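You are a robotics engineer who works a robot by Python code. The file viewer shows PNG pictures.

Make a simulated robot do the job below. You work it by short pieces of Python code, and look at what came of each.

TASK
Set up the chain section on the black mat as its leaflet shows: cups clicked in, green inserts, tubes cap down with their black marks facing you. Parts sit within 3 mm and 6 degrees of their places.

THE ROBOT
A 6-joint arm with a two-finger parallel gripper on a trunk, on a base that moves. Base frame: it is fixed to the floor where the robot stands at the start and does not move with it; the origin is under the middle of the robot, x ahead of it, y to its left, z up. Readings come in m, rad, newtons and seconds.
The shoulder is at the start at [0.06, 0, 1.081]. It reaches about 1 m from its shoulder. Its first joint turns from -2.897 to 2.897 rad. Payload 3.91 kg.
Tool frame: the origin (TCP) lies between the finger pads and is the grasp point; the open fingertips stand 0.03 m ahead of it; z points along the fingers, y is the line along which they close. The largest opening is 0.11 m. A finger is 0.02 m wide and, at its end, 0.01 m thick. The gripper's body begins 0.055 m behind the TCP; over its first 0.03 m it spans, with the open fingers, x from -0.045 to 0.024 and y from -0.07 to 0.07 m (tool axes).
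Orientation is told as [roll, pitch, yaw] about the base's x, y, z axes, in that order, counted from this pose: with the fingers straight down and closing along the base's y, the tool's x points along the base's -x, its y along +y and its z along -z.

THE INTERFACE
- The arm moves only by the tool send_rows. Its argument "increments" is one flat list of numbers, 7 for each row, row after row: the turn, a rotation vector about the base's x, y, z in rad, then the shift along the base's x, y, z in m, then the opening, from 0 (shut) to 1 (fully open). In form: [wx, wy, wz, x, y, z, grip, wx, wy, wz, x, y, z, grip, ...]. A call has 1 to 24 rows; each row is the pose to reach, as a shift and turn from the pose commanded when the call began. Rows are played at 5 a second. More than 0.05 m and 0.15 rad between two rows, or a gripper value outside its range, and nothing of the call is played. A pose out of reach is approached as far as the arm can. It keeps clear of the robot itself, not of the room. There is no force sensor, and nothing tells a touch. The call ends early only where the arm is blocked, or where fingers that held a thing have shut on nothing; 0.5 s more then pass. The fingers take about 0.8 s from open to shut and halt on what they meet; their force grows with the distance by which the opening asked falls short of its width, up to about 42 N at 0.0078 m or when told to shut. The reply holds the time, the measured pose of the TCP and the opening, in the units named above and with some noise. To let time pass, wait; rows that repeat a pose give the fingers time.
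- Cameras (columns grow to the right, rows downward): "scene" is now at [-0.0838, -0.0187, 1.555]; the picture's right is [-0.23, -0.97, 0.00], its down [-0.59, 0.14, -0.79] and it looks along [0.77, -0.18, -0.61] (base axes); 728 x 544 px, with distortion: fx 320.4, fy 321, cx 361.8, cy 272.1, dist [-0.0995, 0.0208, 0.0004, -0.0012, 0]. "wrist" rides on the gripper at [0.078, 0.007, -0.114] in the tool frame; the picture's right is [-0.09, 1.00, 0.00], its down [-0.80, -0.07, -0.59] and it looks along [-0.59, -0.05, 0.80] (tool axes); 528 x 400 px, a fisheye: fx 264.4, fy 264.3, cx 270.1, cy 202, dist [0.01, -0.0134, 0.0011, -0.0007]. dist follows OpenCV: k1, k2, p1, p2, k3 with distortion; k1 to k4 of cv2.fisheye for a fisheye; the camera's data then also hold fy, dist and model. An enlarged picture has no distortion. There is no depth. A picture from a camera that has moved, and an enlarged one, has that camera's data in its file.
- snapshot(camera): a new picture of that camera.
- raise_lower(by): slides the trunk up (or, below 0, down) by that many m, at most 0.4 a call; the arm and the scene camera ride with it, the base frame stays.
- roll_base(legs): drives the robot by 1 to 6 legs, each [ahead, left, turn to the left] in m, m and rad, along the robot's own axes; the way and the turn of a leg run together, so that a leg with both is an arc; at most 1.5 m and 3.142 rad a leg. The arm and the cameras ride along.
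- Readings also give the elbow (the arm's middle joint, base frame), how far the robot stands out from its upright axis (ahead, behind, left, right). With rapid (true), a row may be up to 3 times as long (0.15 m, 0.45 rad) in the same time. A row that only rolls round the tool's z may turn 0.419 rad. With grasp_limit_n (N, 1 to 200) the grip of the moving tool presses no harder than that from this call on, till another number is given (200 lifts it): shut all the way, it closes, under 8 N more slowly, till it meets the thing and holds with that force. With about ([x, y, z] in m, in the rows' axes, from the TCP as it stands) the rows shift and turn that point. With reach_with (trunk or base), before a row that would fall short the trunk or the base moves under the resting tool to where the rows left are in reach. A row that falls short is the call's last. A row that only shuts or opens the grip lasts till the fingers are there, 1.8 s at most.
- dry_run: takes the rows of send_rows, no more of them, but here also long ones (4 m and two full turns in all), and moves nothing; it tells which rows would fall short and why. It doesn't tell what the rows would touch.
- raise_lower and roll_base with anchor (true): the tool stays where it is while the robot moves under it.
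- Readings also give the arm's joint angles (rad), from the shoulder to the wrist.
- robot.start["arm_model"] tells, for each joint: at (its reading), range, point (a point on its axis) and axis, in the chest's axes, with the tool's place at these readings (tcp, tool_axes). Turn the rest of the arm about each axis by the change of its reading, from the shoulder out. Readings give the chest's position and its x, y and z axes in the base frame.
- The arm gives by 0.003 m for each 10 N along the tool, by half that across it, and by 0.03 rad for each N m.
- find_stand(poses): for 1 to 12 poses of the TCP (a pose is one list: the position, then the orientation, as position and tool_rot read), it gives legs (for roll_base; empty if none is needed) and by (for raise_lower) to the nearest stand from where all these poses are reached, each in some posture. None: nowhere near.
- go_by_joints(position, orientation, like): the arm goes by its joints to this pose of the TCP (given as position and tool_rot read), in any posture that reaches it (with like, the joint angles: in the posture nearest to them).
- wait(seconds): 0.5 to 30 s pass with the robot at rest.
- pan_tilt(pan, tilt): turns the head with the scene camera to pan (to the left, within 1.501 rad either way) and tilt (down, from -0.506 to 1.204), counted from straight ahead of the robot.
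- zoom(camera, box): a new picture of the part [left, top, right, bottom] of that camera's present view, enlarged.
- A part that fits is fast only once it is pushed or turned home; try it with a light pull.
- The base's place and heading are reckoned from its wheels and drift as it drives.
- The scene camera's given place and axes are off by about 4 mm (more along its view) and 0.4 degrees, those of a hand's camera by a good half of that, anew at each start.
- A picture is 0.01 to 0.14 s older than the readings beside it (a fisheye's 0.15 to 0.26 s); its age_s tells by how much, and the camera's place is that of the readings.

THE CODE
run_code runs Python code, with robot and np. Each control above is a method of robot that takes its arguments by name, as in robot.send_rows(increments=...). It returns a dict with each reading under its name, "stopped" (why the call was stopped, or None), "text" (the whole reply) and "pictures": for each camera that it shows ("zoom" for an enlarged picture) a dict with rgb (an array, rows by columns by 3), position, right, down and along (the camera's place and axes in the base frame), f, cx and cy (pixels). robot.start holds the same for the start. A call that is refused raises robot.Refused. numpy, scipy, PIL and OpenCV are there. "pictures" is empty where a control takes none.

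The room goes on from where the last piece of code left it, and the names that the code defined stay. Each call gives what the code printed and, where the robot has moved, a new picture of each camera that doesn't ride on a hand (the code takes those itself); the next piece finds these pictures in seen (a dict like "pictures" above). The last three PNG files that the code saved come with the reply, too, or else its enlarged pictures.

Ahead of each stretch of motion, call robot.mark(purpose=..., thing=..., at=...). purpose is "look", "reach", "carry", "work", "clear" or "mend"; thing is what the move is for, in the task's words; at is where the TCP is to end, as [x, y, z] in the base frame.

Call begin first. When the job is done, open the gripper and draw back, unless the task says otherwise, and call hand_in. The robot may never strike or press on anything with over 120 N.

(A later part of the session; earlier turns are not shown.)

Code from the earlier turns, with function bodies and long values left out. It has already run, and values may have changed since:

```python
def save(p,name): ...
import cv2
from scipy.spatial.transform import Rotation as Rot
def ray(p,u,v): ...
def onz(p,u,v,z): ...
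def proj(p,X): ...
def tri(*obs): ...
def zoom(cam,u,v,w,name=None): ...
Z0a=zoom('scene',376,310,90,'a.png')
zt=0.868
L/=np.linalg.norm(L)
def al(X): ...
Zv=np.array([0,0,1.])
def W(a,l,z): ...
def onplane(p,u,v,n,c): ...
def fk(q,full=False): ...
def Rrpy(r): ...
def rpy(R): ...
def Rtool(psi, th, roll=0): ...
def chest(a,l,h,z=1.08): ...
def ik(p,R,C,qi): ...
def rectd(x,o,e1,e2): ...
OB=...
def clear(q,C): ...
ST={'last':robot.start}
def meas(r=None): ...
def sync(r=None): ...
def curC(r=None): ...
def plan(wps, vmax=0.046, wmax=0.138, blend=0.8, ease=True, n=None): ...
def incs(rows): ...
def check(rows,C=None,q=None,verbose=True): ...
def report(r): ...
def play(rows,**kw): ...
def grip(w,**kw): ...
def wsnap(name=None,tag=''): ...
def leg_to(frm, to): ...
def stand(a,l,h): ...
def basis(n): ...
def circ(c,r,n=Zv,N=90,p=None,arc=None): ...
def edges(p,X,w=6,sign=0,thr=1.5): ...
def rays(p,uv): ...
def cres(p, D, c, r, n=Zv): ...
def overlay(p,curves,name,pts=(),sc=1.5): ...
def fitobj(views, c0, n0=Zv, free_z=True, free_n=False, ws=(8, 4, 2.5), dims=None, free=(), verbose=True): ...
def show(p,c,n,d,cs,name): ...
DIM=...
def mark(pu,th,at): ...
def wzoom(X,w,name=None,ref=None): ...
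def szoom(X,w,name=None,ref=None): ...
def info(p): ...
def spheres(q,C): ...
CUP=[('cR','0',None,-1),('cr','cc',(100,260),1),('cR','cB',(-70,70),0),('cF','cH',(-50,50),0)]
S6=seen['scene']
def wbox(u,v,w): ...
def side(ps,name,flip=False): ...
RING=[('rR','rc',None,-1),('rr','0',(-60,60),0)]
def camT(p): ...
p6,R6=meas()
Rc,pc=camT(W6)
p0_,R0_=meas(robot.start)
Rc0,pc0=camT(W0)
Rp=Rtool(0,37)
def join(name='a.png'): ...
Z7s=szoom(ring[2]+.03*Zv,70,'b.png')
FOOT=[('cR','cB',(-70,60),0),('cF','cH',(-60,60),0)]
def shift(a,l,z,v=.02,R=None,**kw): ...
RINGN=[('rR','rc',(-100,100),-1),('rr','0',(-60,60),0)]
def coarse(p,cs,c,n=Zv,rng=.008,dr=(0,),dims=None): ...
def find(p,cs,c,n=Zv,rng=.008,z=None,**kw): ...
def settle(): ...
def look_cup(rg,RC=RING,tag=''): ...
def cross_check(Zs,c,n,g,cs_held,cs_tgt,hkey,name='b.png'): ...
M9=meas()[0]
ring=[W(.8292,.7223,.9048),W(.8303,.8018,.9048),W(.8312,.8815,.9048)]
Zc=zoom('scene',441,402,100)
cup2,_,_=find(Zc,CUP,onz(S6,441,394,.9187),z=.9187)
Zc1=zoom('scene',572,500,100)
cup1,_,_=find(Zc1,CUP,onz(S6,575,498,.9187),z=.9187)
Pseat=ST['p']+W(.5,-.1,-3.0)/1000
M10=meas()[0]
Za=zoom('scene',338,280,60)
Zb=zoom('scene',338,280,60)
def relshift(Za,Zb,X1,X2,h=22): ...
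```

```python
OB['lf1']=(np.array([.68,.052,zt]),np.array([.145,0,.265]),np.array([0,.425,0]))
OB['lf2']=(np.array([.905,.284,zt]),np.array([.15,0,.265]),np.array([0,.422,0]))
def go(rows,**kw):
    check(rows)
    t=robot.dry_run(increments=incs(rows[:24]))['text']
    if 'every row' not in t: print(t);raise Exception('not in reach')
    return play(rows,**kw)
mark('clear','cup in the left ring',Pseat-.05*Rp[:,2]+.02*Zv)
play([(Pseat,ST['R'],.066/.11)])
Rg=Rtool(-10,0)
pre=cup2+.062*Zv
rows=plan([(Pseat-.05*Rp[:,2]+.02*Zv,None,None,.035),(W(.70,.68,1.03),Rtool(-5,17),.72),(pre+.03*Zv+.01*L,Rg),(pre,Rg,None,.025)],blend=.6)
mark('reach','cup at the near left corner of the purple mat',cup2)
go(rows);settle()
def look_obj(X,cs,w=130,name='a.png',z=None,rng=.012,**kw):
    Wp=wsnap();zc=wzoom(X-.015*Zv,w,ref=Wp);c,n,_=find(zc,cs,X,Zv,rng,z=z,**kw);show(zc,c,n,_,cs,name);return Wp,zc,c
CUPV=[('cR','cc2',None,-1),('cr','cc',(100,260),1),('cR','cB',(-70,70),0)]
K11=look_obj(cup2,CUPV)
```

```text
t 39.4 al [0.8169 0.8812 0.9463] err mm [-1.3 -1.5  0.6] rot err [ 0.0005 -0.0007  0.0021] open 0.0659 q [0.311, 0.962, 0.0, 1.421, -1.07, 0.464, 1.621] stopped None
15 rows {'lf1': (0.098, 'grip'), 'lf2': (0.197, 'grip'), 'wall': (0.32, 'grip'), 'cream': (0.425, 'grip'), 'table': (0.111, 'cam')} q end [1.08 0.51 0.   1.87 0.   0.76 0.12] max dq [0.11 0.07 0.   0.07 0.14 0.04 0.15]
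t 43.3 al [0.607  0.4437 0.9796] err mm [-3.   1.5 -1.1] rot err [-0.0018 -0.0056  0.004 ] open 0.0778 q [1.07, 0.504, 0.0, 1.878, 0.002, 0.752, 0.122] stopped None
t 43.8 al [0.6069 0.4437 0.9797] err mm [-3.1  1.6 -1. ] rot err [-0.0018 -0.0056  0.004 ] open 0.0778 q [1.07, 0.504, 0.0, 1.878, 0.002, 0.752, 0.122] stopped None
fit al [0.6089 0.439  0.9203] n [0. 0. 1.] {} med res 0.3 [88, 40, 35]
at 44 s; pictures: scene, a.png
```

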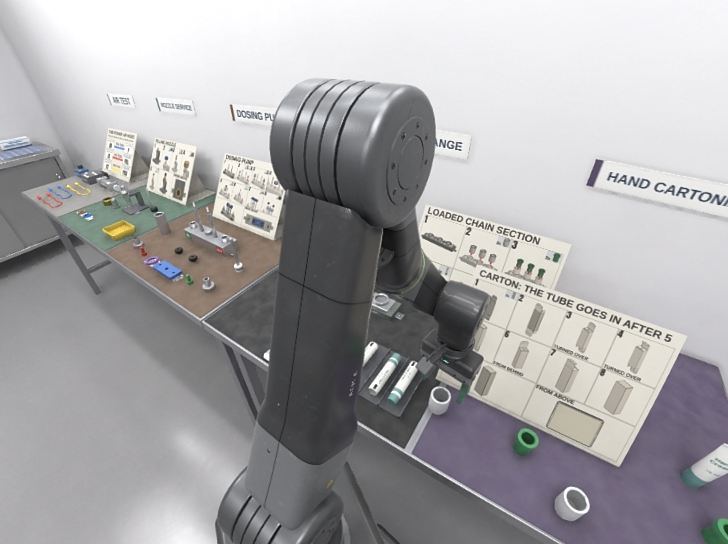

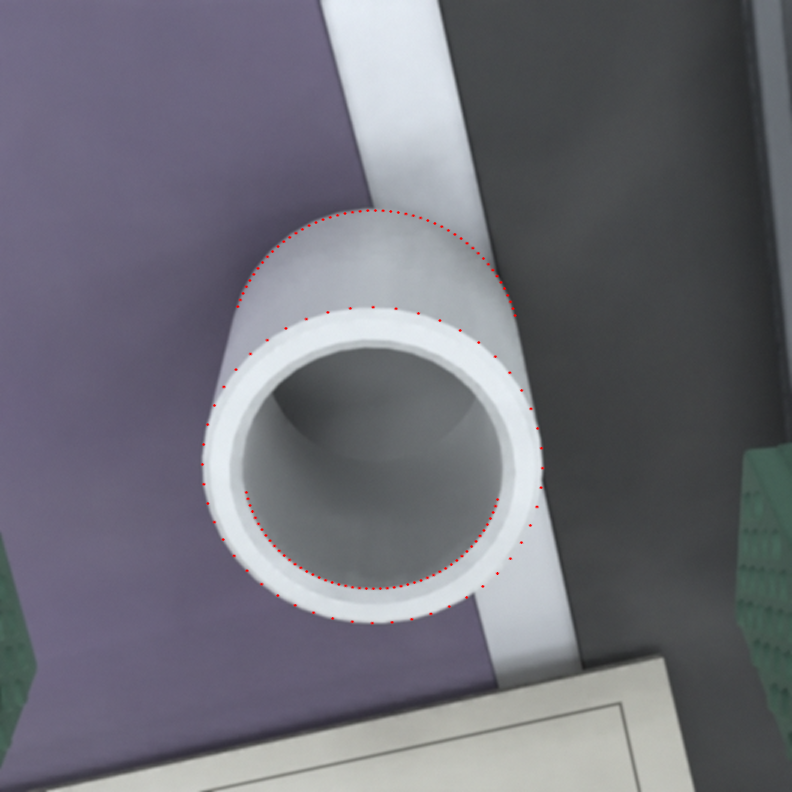

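```python
YB=0.0027
def to_meas(X,v=.025,R=None,g=None): return plan([(ST['p']+X-meas()[0],R,g,v)])
tg=K11[2]+YB*Rg[:,1];tg[2]=.9205
go(to_meas(tg));r=grip(0);M12=meas()[0]
Wp=wsnap();p,R=meas();zc=wzoom(p-.015*Zv,150,ref=Wp)
c,n,_=find(zc,CUPV,p-.002*Zv-YB*R[:,1],Zv,.006,free_n=True);show(zc,c,n,DIM,CUPV,'a.png');hc=R.T@(c-p);print(hc,R.T@n)
```

```text
4 rows {'lf1': (0.067, 'grip'), 'lf2': (0.263, 'grip'), 'wall': (0.459, 'fore'), 'cream': (0.421, 'grip'), 'table': (0.106, 'grip')} q end [ 1.08  0.65  0.    1.89 -0.    0.6   0.12] max dq [0.   0.05 0.   0.01 0.   0.06 0.  ]
t 45.0 al [0.6109 0.4409 0.9208] err mm [-1.5  0.8 -0.7] rot err [-0.0022 -0.0006  0.003 ] open 0.0778 q [1.079, 0.649, 0.0, 1.899, 0.002, 0.59, 0.112] stopped None
t 46.4 al [0.6111 0.4423 0.923 ] err mm [-1.3  2.1  1.5] rot err [0.0008 0.0021 0.002 ] open 0.0421 q [1.077, 0.649, 0.0, 1.895, -0.002, 0.597, 0.119] stopped None
fit al [0.6099 0.4379 0.9212] n [ 0.0109 -0.0027  0.9999] {} med res 0.24 [70, 40, 33]
[ 0.0005 -0.0046  0.0018] [-0.0091 -0.0018 -1.    ]
at 46 s; pictures: scene, a.png
```

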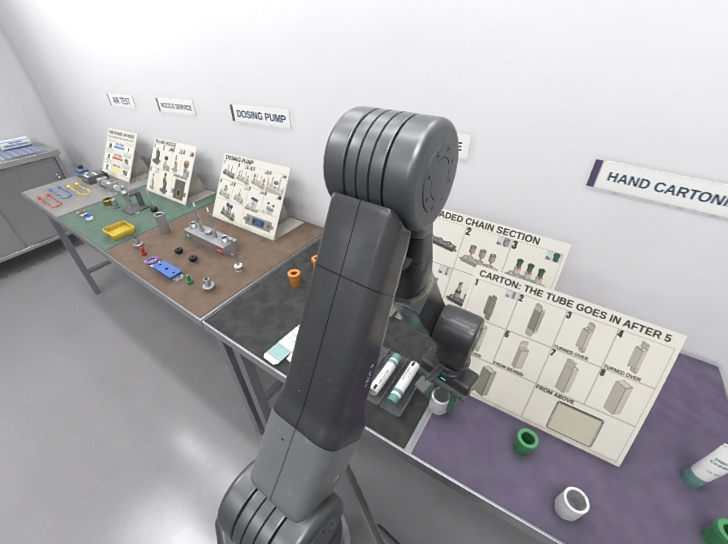

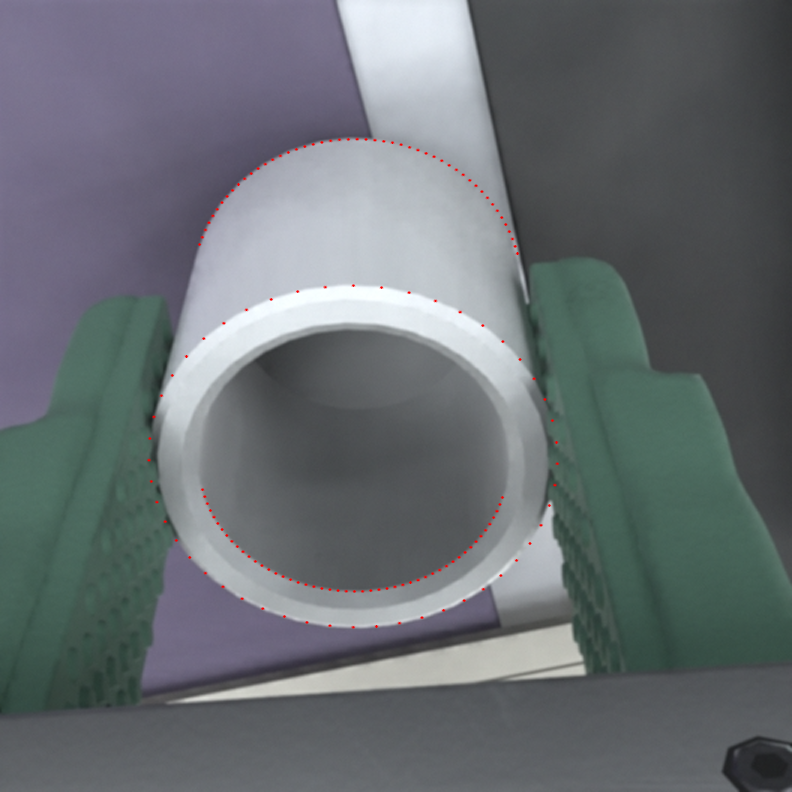

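```python
CT=np.array([.0776,.007,-.114]);CR=Rot.from_matrix([R6.T@Rc,R0_.T@Rc0]).mean().as_matrix()
def tool_of(p):
    Rc_,pc_=camT(p);R=Rc_@CR.T;return pc_-R@CT,R
pt,Rt=tool_of(zc);hc=Rt.T@(c-pt);print(hc,Rt.T@n)
Rp=Rtool(-15,0)
hov=ring[1]+W(-.0015,.0015,0);hov[2]=.974
rows=plan([(ST['p']+W(-.005,.01,.075),None),(W(.67,.60,1.015),Rtool(-12,0)),(hov+.03*Zv,Rp),(hov,Rp,None,.025)],blend=.6)
mark('carry','cup to the middle ring of the chain section',hov-.023*Zv)
go(rows);settle()
def look_pair(HC,rg,RC,hkey,z=None,w=120,n0=Zv):
    Wp=wsnap();p,R=tool_of(Wp)
    zc=wzoom(p+R@hc-.015*Zv,150,ref=Wp);zr=wzoom(rg,w,ref=Wp)
    c,n,_=find(zc,HC,p+R@hc,n0,.004,free_n=True)
    g,_,_=find(zr,RC,rg,z=z)
    show(zc,c,n,DIM,HC,'t1.png');show(zr,g,Zv,DIM,RC,'t2.png');join()
    print('in tool',R.T@(c-p),'target - foot (a,l,z mm)',(al(g-(c-n*DIM[hkey]))*1000).round(1),'if upright',(al(g-(c-Zv*DIM[hkey]))*1000).round(1))
    return Wp,zc,zr,c,n,g
RINGV=[('rR','rc',(-75,75),0),('rr','0',(-45,45),0)]
K12=look_pair(CUPV,ring[1],RINGV,'cH',z=.9048)
zl=wzoom(ring[2]+.03*Zv,130,ref=K12[0]);zr=wzoom(ring[0],110,ref=K12[0])
cl,nl,_=find(zl,CUPV,ring[2]+.043*Zv,free_n=True);gr,_,_=find(zr,RING,ring[0])
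show(zl,cl,nl,DIM,CUPV,'t1.png');show(zr,gr,Zv,DIM,RING,'t2.png');join('c.png')
Zs=szoom(ring[1]+.02*Zv,70);ds,dw,gs=cross_check(Zs,K12[3],K12[4],K12[5],FOOT,RINGN,'cH')
```

```text
[ 0.0013 -0.0021  0.0019] [-0.0083 -0.0016 -1.    ]
14 rows {'lf1': (0.079, 'grip'), 'lf2': (0.127, 'grip'), 'wall': (0.239, 'grip'), 'cream': (0.424, 'grip'), 'table': (0.127, 'grip')} q end [ 0.49  1.    0.    0.94 -0.    1.2   0.8 ] max dq [0.09 0.09 0.   0.14 0.   0.11 0.1 ]
t 49.7 al [0.828  0.8046 0.9736] err mm [-0.8  1.3 -0.4] rot err [-0.0032  0.0026 -0.0047] open 0.0421 q [0.485, 0.993, 0.0, 0.949, -0.003, 1.199, 0.805] stopped None
t 50.2 al [0.8282 0.8053 0.9747] err mm [-0.6  2.   0.7] rot err [-0.0032  0.0026 -0.0047] open 0.0421 q [0.485, 0.993, 0.0, 0.948, -0.003, 1.201, 0.803] stopped None
fit al [0.8275 0.8015 0.9714] n [0.0109 0.001  0.9999] {} med res 0.17 [76, 40, 34]
fit al [0.8316 0.8007 0.9048] n [0. 0. 1.] {} med res 0.15 [36, 22]
in tool [ 0.0012 -0.0022  0.0021] target - foot (a,l,z mm) [  4.6  -0.7 -14.3] if upright [  4.   -0.8 -14.3]
fit al [0.8314 0.8808 0.9496] n [0.0129 0.004  0.9999] {} med res 0.16 [90, 40, 28]
fit al [0.8313 0.7201 0.9048] n [0. 0. 1.] {} med res 0.25 [71, 30]
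fit al [0.8297 0.8022 0.9048] n [0. 0. 1.] {} med res 0.23 [49, 28]
fit al [0.8239 0.8008 0.9714] n [0.0109 0.001  0.9999] {} med res 0.29 [32, 30]
scene [  6.3   1.5 -14.3] wrist [  4.6  -0.7 -14.3] lateral diff 0.88 lat dir [-0.5485  0.8362 -0.    ] scene offset [-1.9  1.5  0. ]
at 50 s; pictures: scene, a.png, c.png, b.png
```

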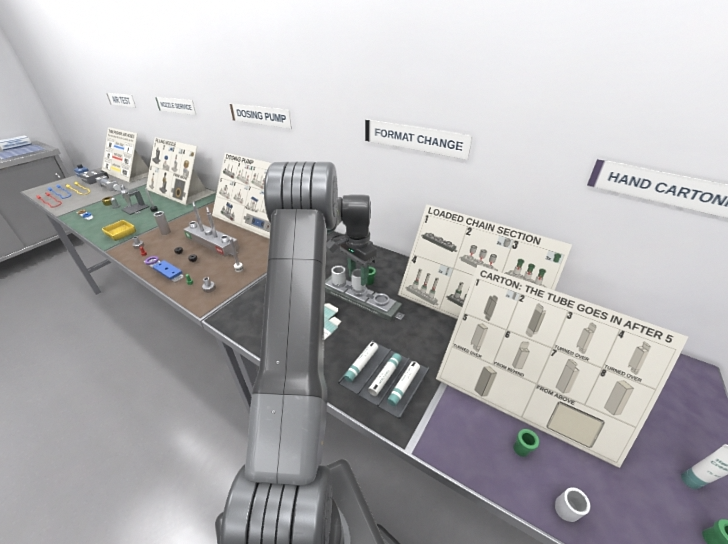

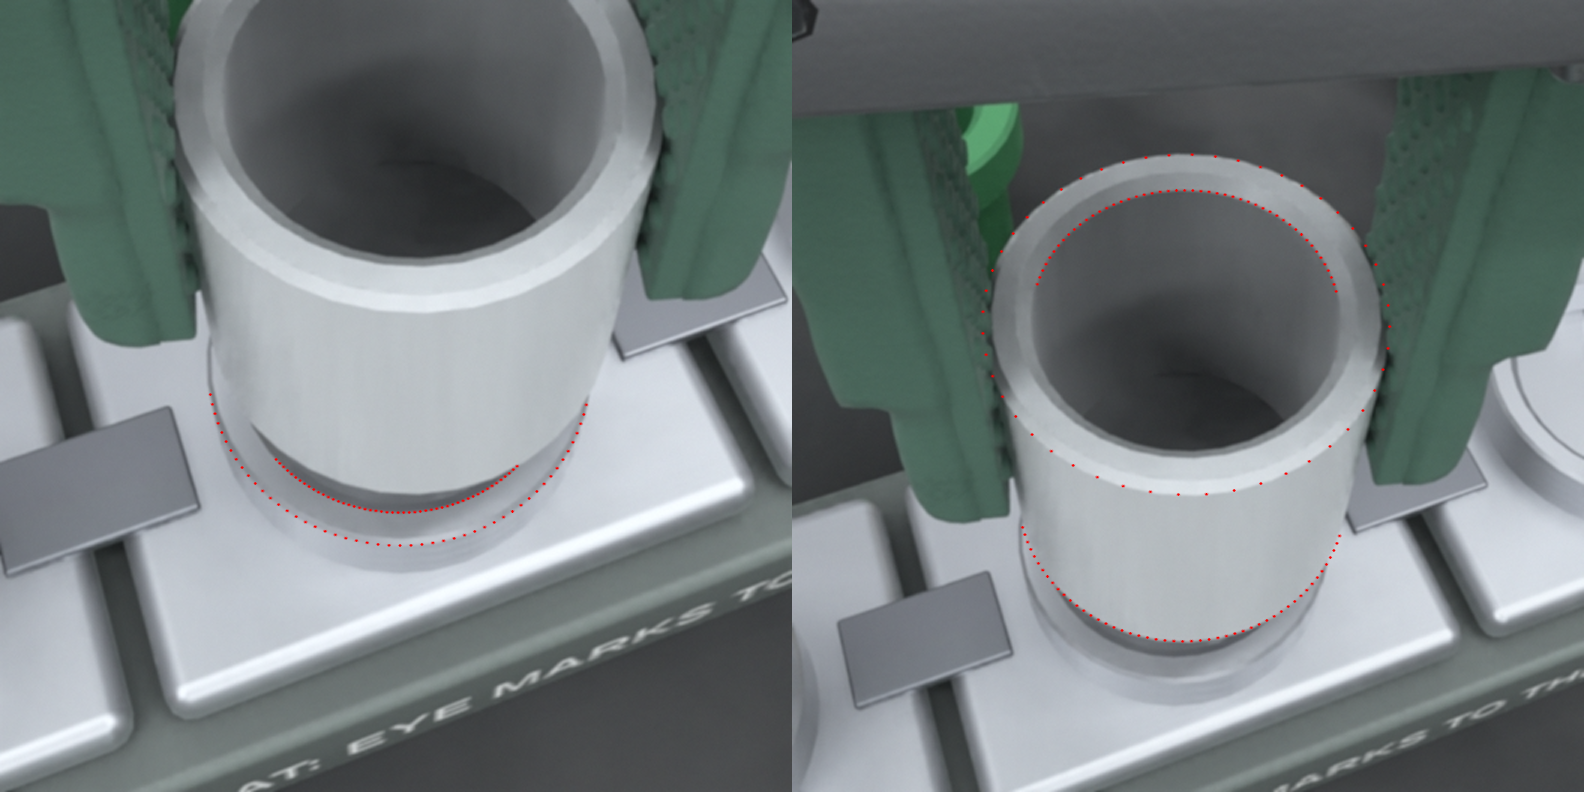

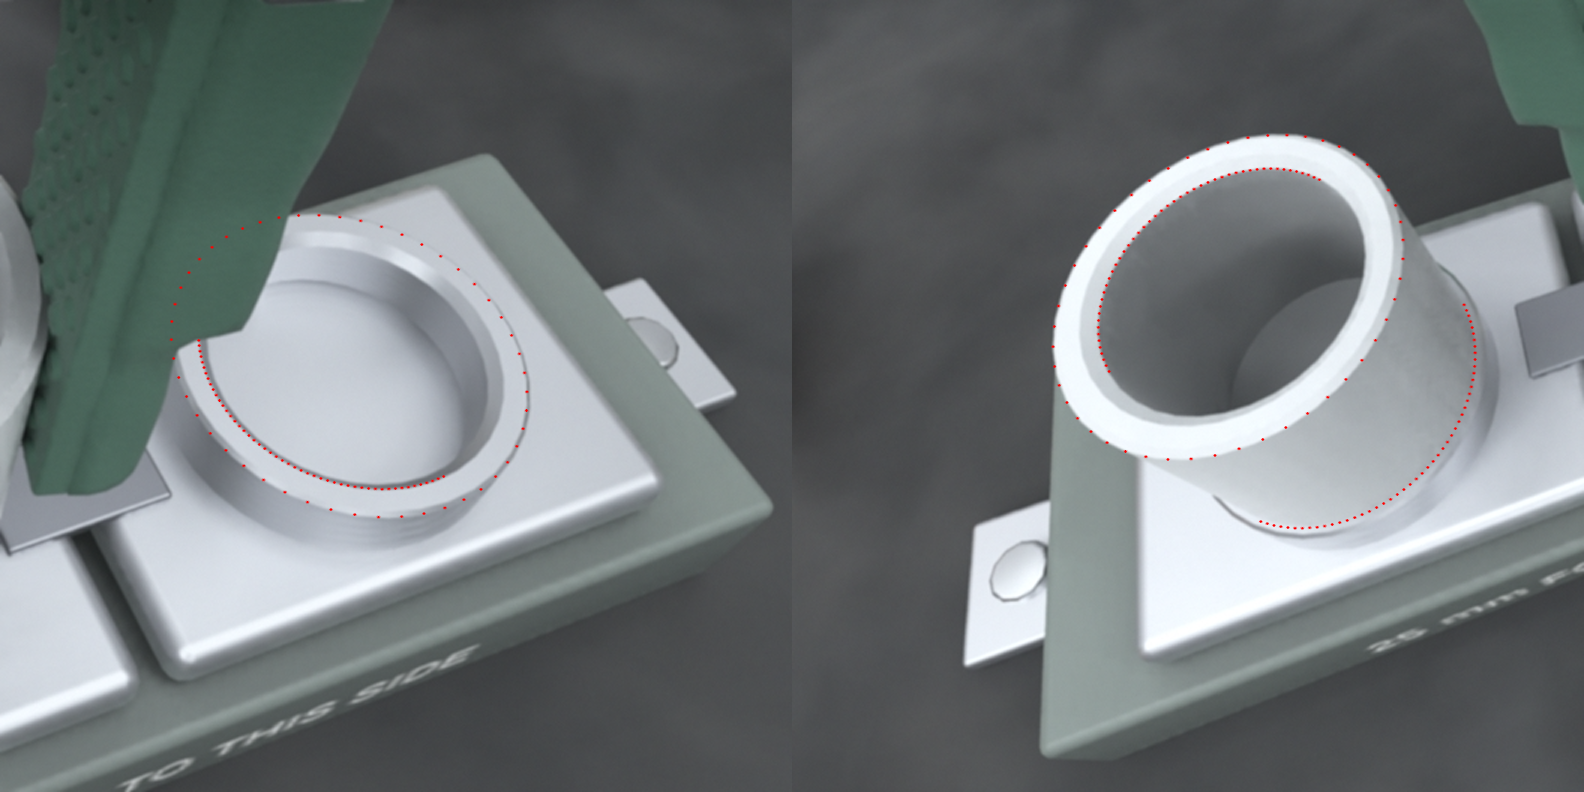

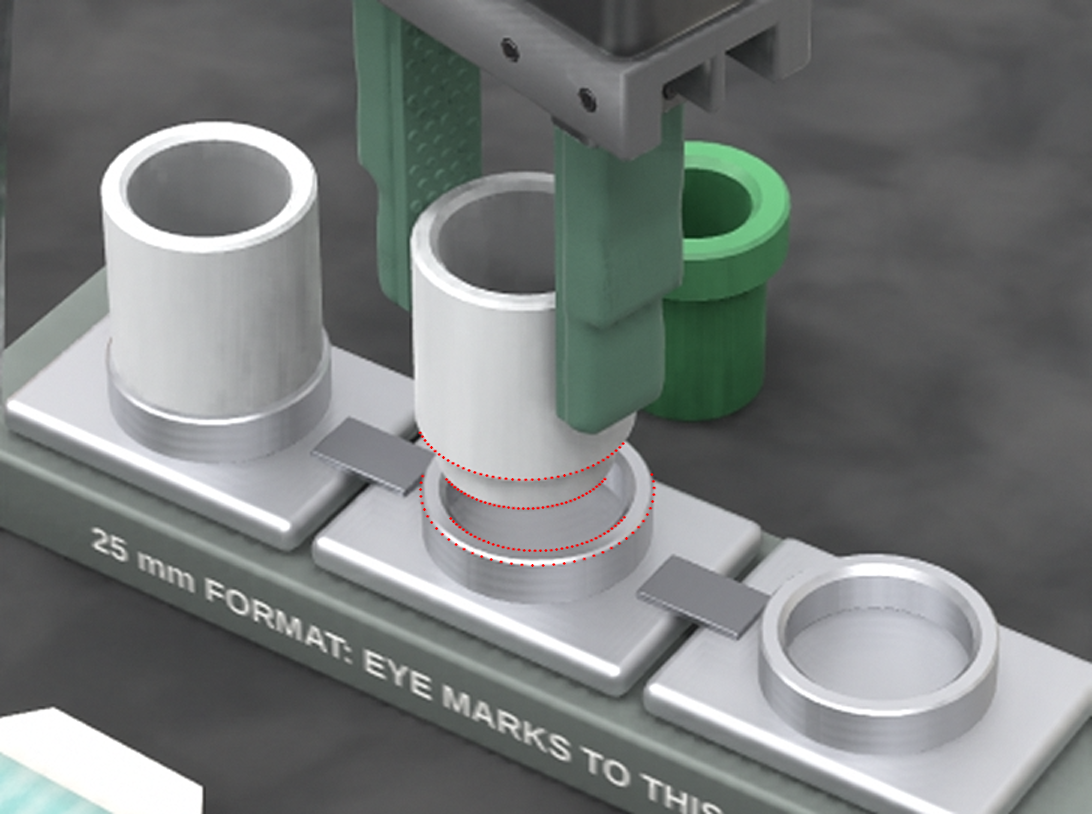

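```python
def seat_cup(da,dl,dz,name):
    P=ST['p'].copy();M=meas()[0];Ps=P+W(da,dl,dz)/1000
    play(plan([(Ps+.014*Zv,None,None,.007),(Ps-.001*Zv,None,None,.006)],blend=.2));d=al(meas()[0]-M)*1000;print('moved',d)
    if d[2]>dz+3.5: print('not in');return None
    mark('work','cup: press it into the %s ring till it clicks'%name,Ps)
    shift(0,0,-9,v=.005);print('moved',al(meas()[0]-M)*1000)
    return Ps
Pseat=seat_cup(3.6,-.4,-22.2,'middle')
Za=zoom('scene',358,282,60,'a.png')
```

```text
t 51.4 al [0.8315 0.8042 0.9513] err mm [-0.9  1.3  0.5] rot err [-0.0015  0.0038 -0.0047] open 0.0421 q [0.49, 1.028, 0.0, 0.944, -0.003, 1.168, 0.798] stopped None
moved [  3.2982  -1.0685 -23.4   ]
t 52.4 al [0.8315 0.8042 0.9512] err mm [-0.9  1.3  9.4] rot err [-0.0032  0.0026 -0.0047] open 0.0421 q [0.489, 1.033, 0.0, 0.939, -0.003, 1.169, 0.799] stopped None
moved [  3.2982  -1.0685 -23.5   ]
at 52 s; pictures: scene, a.png
```

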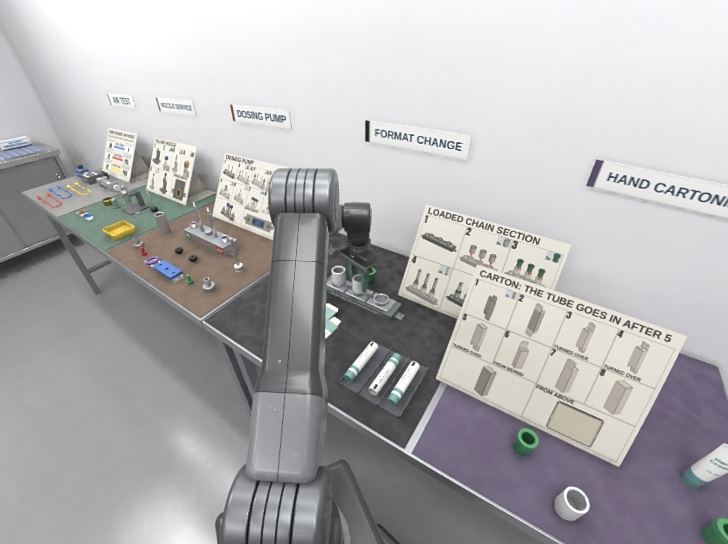

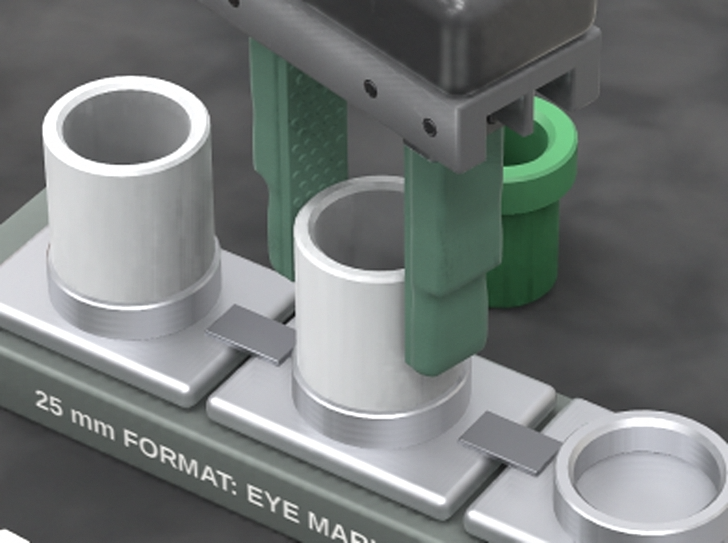

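```python
def pull(Ps,top=1.3):
    M=meas()[0];mark('work','cup: light pull to check that it is clicked in',Ps)
    play([(Ps+d*Zv/1000,ST['R'],0) for d in (-5.5,-1.5,.4,top)]);print('rose',al(meas()[0]-M)*1000)
pull(Pseat)
Zb=zoom('scene',358,282,60,'a.png')
relshift(Za,Zb,ring[1]+W(-.015,.012,.042),ring[1]+W(-.026,-.036,-.012))
Zc1=zoom('scene',572,500,100)
cup1,_,_=find(Zc1,CUP,cup1,z=.9187)
```

```text
t 53.3 al [0.8315 0.8042 0.9512] err mm [-0.9  1.3 -1.9] rot err [-0.0026  0.0018 -0.0047] open 0.0421 q [0.49, 1.026, 0.0, 0.948, -0.003, 1.166, 0.799] stopped None
rose [0. 0. 0.]
px [array([ 1.2062, -1.274 ]), array([ 1.5897, -0.5831])] rel mm in picture [-0.0965 -0.1739]
fit al [0.5384 0.1492 0.9187] n [0. 0. 1.] {} med res 0.22 [90, 40, 35, 25]
at 53 s; pictures: scene, a.png
```

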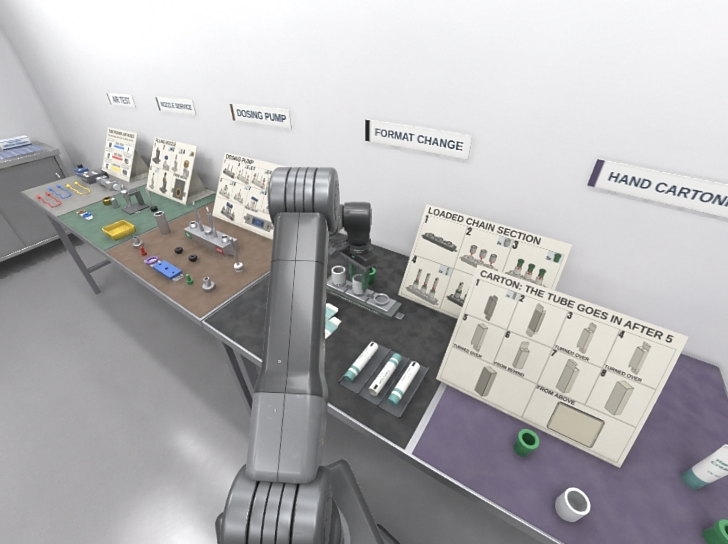

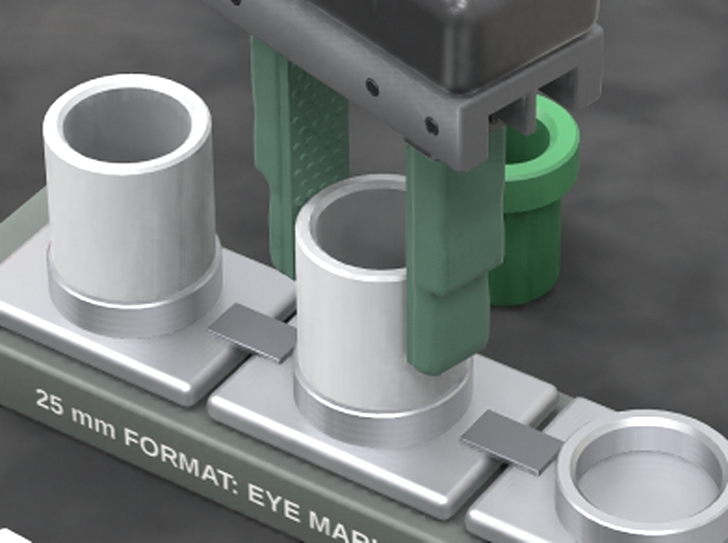

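```python
PS={1:Pseat.copy()};HCS={1:hc.copy()}
mark('clear','cup in the middle ring',Pseat+.06*Zv)
play([(Pseat,ST['R'],.06/.11)])
Rg=Rtool(-30,0);pre=cup1+.06*Zv
rows=plan([(Pseat+.065*Zv,None,None,.035),(W(.63,.56,1.03),Rtool(-21,0),.68),(pre+W(.003,.015,.03),Rg),(pre,Rg,None,.025)],blend=.6)
mark('reach','cup at the front of the purple mat',cup1)
go(rows);settle()
K13=look_obj(cup1,CUPV)
```

```text
t 54.8 al [0.8313 0.8029 0.9531] err mm [-1.1  0.   1.3] rot err [-0.0015  0.0038 -0.0047] open 0.0599 q [0.49, 1.026, 0.0, 0.951, -0.003, 1.164, 0.798] stopped None
21 rows {'lf1': (0.11, 'grip'), 'lf2': (0.121, 'grip'), 'wall': (0.235, 'grip'), 'cream': (0.218, 'grip'), 'table': (0.153, 'grip')} q end [ 1.78  0.67  0.    1.57  0.    0.9  -0.24] max dq [0.12 0.08 0.   0.14 0.   0.06 0.1 ]
t 60.0 al [0.5368 0.1488 0.9777] err mm [-1.6 -0.4 -1. ] rot err [-0.0033  0.003   0.0041] open 0.0729 q [1.778, 0.67, 0.0, 1.578, -0.003, 0.888, -0.234] stopped None
t 60.5 al [0.5366 0.1488 0.9778] err mm [-1.8 -0.4 -0.9] rot err [-0.0045  0.0004  0.0041] open 0.0729 q [1.778, 0.67, 0.0, 1.578, -0.003, 0.888, -0.234] stopped None
fit al [0.5366 0.1462 0.9203] n [0. 0. 1.] {} med res 0.25 [90, 40, 35]
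at 60 s; pictures: scene, a.png
```

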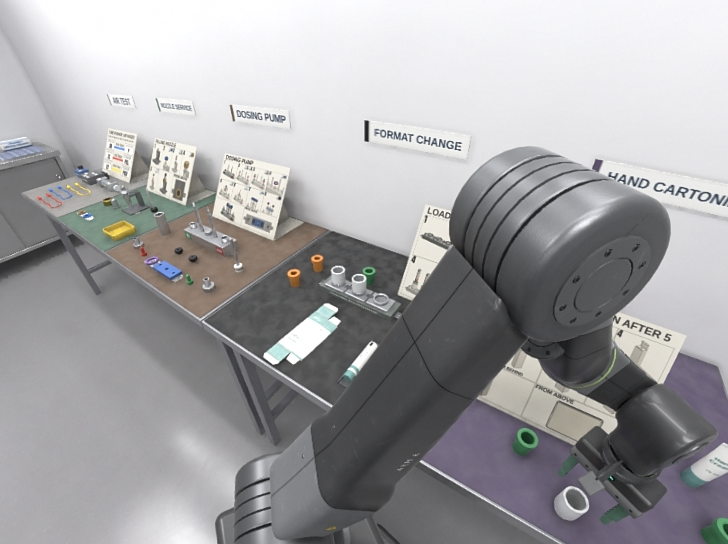

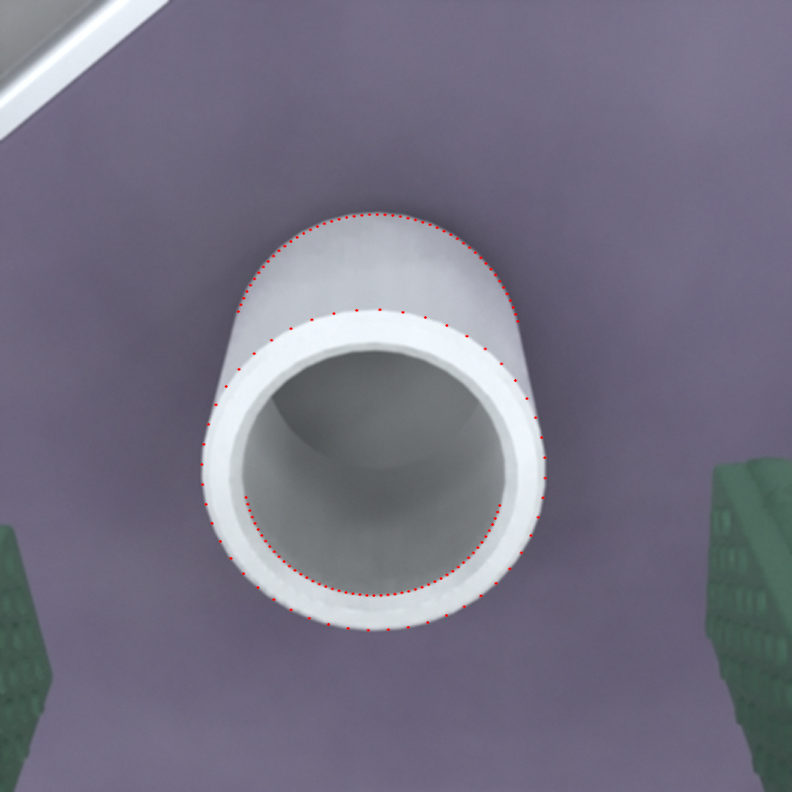

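```python
def grasp_rows(K,want,v=.025):
    pt,Rt=tool_of(K[0]);return plan([(ST['p']+K[2]-(pt+Rt@np.array(want)),None,None,v)])
Zi1=wzoom(W(.615,.25,.91),110,ref=K13[0])
go(grasp_rows(K13,[0,-.0022,.002]));r=grip(0)
Wp=wsnap();p,R=tool_of(Wp);zc=wzoom(p-.015*Zv,150,ref=Wp)
c,n,_=find(zc,CUPV,p+R@[0,-.0022,.002],Zv,.006,free_n=True);hc=R.T@(c-p);print(hc,R.T@n)
assert .039<r['opening']<.046
hov=PS[1]+W(-.0007,-.08,.0225)+Rp@(HCS[1]-hc)
rows=plan([(ST['p']+W(0,.01,.095),None),(W(.64,.56,1.03),Rtool(-20,0)),(hov+W(-.005,-.005,.03),Rp),(hov,Rp,None,.025)],blend=.6)
mark('carry','cup to the right ring of the chain section',hov-.0225*Zv)
go(rows);settle()
K14=look_pair(CUPV,ring[0],RINGV,'cH',z=.907)
zl=wzoom(ring[1]+.03*Zv,130,ref=K14[0]);cl,nl,_=find(zl,CUPV,ring[1]+.044*Zv,free_n=True);print('by neighbour',(al(cl-K14[3])-[.0007,.08,0])*1000)
Zs=szoom(ring[0]+.02*Zv,70);ds,dw,gs=cross_check(Zs,K14[3],K14[4],K14[5],FOOT,RINGN,'cH')
```

```text
4 rows {'lf1': (0.117, 'grip'), 'lf2': (0.33, 'grip'), 'wall': (0.492, 'fore'), 'cream': (0.214, 'grip'), 'table': (0.107, 'grip')} q end [ 1.78  0.77  0.    1.6  -0.    0.76 -0.23] max dq [0.   0.04 0.   0.01 0.   0.05 0.  ]
t 61.7 al [0.5348 0.1496 0.9222] err mm [-3.9  0.7 -0.4] rot err [-0.0045  0.0004  0.0041] open 0.0729 q [1.78, 0.775, 0.0, 1.607, -0.003, 0.754, -0.236] stopped None
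t 62.8 al [0.537  0.15   0.9223] err mm [-1.8  1.2 -0.3] rot err [ 0.0013 -0.0006  0.0031] open 0.0421 q [1.778, 0.775, 0.0, 1.602, -0.002, 0.763, -0.234] stopped None
fit al [0.5363 0.1456 0.9217] n [ 0.0086 -0.0037  1.    ] {} med res 0.21 [74, 40, 35]
[-0.0008 -0.0022  0.002 ] [-0.009   0.0014 -0.9999]
19 rows {'lf1': (0.087, 'grip'), 'lf2': (0.108, 'grip'), 'wall': (0.238, 'grip'), 'cream': (0.216, 'grip'), 'table': (0.129, 'grip')} q end [ 0.59  0.94  0.    1.06 -0.    1.14  0.69] max dq [0.12 0.09 0.   0.14 0.   0.1  0.1 ]
t 67.8 al [0.8277 0.723  0.976 ] err mm [-2.  -0.5  1.5] rot err [-0.0024 -0.0018  0.0013] open 0.0421 q [0.599, 0.927, 0.0, 1.08, -0.002, 1.131, 0.684] stopped None
t 68.3 al [0.8273 0.723  0.9756] err mm [-2.3 -0.5  1.1] rot err [-0.0024 -0.0018  0.0013] open 0.0421 q [0.599, 0.927, 0.0, 1.082, -0.002, 1.129, 0.686] stopped None
fit al [0.8269 0.7197 0.9726] n [ 0.0065 -0.0024  1.    ] {} med res 0.19 [58, 40, 35]
fit al [0.8291 0.7219 0.907 ] n [0. 0. 1.] {} med res 0.13 [35, 22]
in tool [-0.0009 -0.0021  0.002 ] target - foot (a,l,z mm) [  2.5   2.  -13.3] if upright [  2.2   2.2 -13.3]
fit al [0.8293 0.8017 0.9504] n [0.0139 0.004  0.9999] {} med res 0.2 [90, 40, 32]
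by neighbour [  1.6441   1.9752 -22.189 ]
fit al [0.8271 0.7214 0.907 ] n [0. 0. 1.] {} med res 0.2 [46, 29]
fit al [0.824  0.719  0.9726] n [ 0.0065 -0.0024  1.    ] {} med res 0.29 [31, 28]
scene [  3.5   2.3 -13.3] wrist [  2.5   2.  -13.3] lateral diff -0.25 lat dir [-0.4722  0.8815 -0.    ] scene offset [-2.  -0.5  0. ]
at 68 s; pictures: scene, a.png, b.png
```

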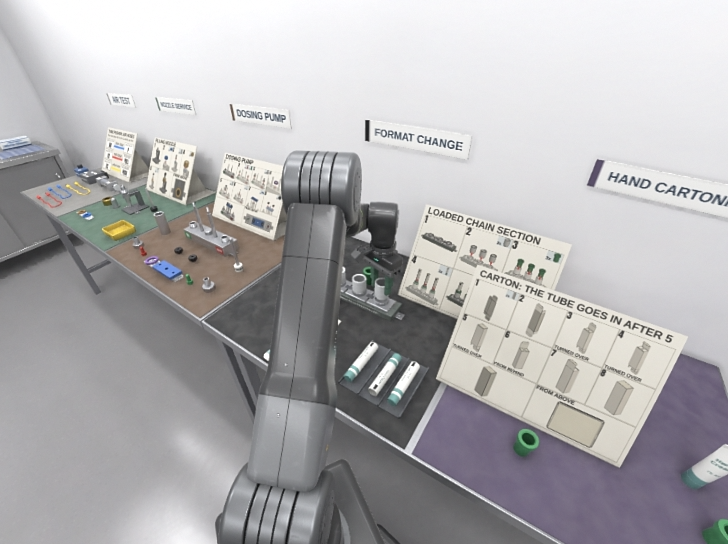

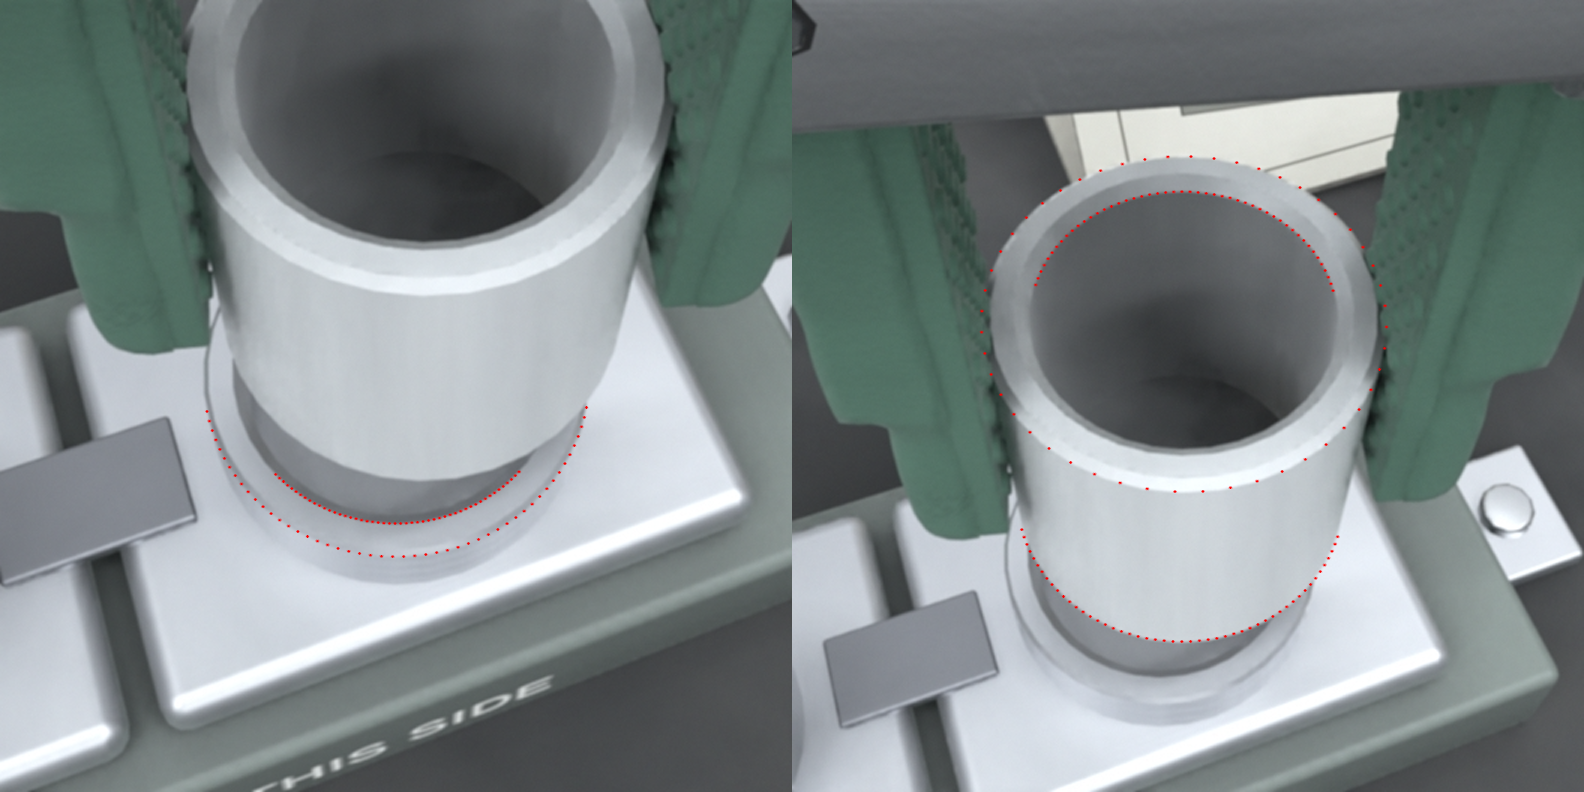

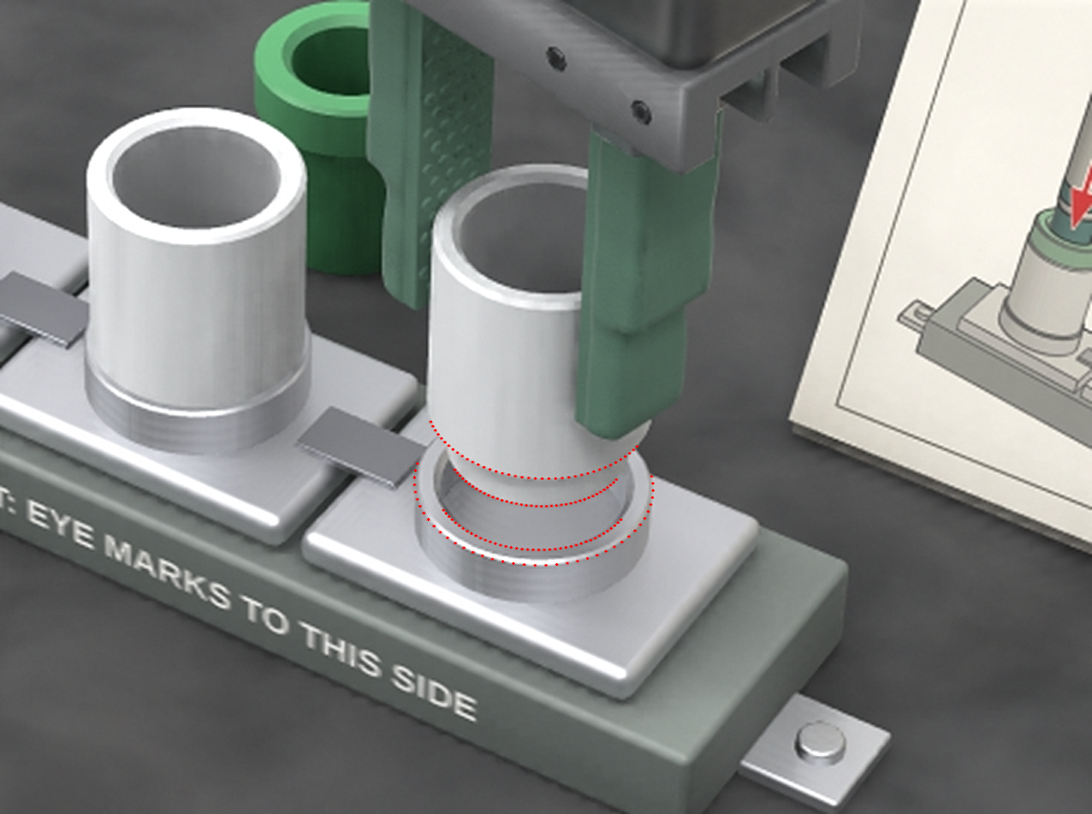

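```python
Pseat=seat_cup(2.2,2.0,-22.8,'right')
if Pseat is not None:
    Za=zoom('scene',380,290,60)
    pull(Pseat)
    Zb=zoom('scene',380,290,60,'a.png')
    relshift(Za,Zb,ring[0]+W(-.015,.012,.042),ring[0]+W(-.026,-.036,-.012))
# insert model from earlier pictures
DIM.update(iR=.0205,ir=.013,ic=.0025,iF=.012,ib=.0162,iH=.05,i1=.001)
INS=[('iR','i1',(90,270),0),('ir','ic',(100,260),0),('iR','iF',(-70,70),0),('ib','iH',(-60,60),0)]
i3,n,d=find(Z7s,INS,onz(Z7s,661,247,.917),Zv,.01,z=.917,free=('iR','ir','iF','ib','iH'));show(Z7s,i3,n,d,INS,'b.png')
i1_,n,d=find(Z0a,INS,onz(Z0a,270,131,.918),Zv,.01,z=.918,free=('iR','ir','iF','ib','iH'));show(Z0a,i1_,n,d,INS,'c.png')
```

```text
t 69.7 al [0.8297 0.7248 0.9521] err mm [-2.1 -0.7  1.4] rot err [-0.0036 -0.0002  0.0013] open 0.0422 q [0.597, 0.963, 0.0, 1.08, -0.003, 1.096, 0.688] stopped None
moved [  2.4001   1.8026 -23.5   ]
t 70.6 al [0.8297 0.7248 0.9521] err mm [-2.1 -0.7 10.4] rot err [-0.0036 -0.0002  0.0013] open 0.0422 q [0.597, 0.969, 0.0, 1.073, -0.003, 1.098, 0.688] stopped None
moved [  2.4001   1.8026 -23.5   ]
t 71.5 al [0.8297 0.7248 0.9521] err mm [-2.1 -0.7 -0.9] rot err [-0.0036 -0.0002  0.0013] open 0.0422 q [0.597, 0.963, 0.0, 1.08, -0.003, 1.096, 0.688] stopped None
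rose [0. 0. 0.]
px [array([-0.9264, -1.4745]), array([-0.6007, -0.5663])] rel mm in picture [-0.0794 -0.2215]
fit al [0.9153 0.8185 0.917 ] n [0. 0. 1.] {'iR': np.float64(0.0206), 'ir': np.float64(0.0129), 'iF': np.float64(0.0123), 'ib': np.float64(0.0138), 'iH': np.float64(0.0519)} med res 0.21 [42, 40, 35, 30]
fit al [0.6108 0.2437 0.918 ] n [0. 0. 1.] {'iR': np.float64(0.0206), 'ir': np.float64(0.0129), 'iF': np.float64(0.0122), 'ib': np.float64(0.0148), 'iH': np.float64(0.0519)} med res 0.15 [45, 40, 35, 30]
at 72 s; pictures: scene, a.png, b.png, c.png
```

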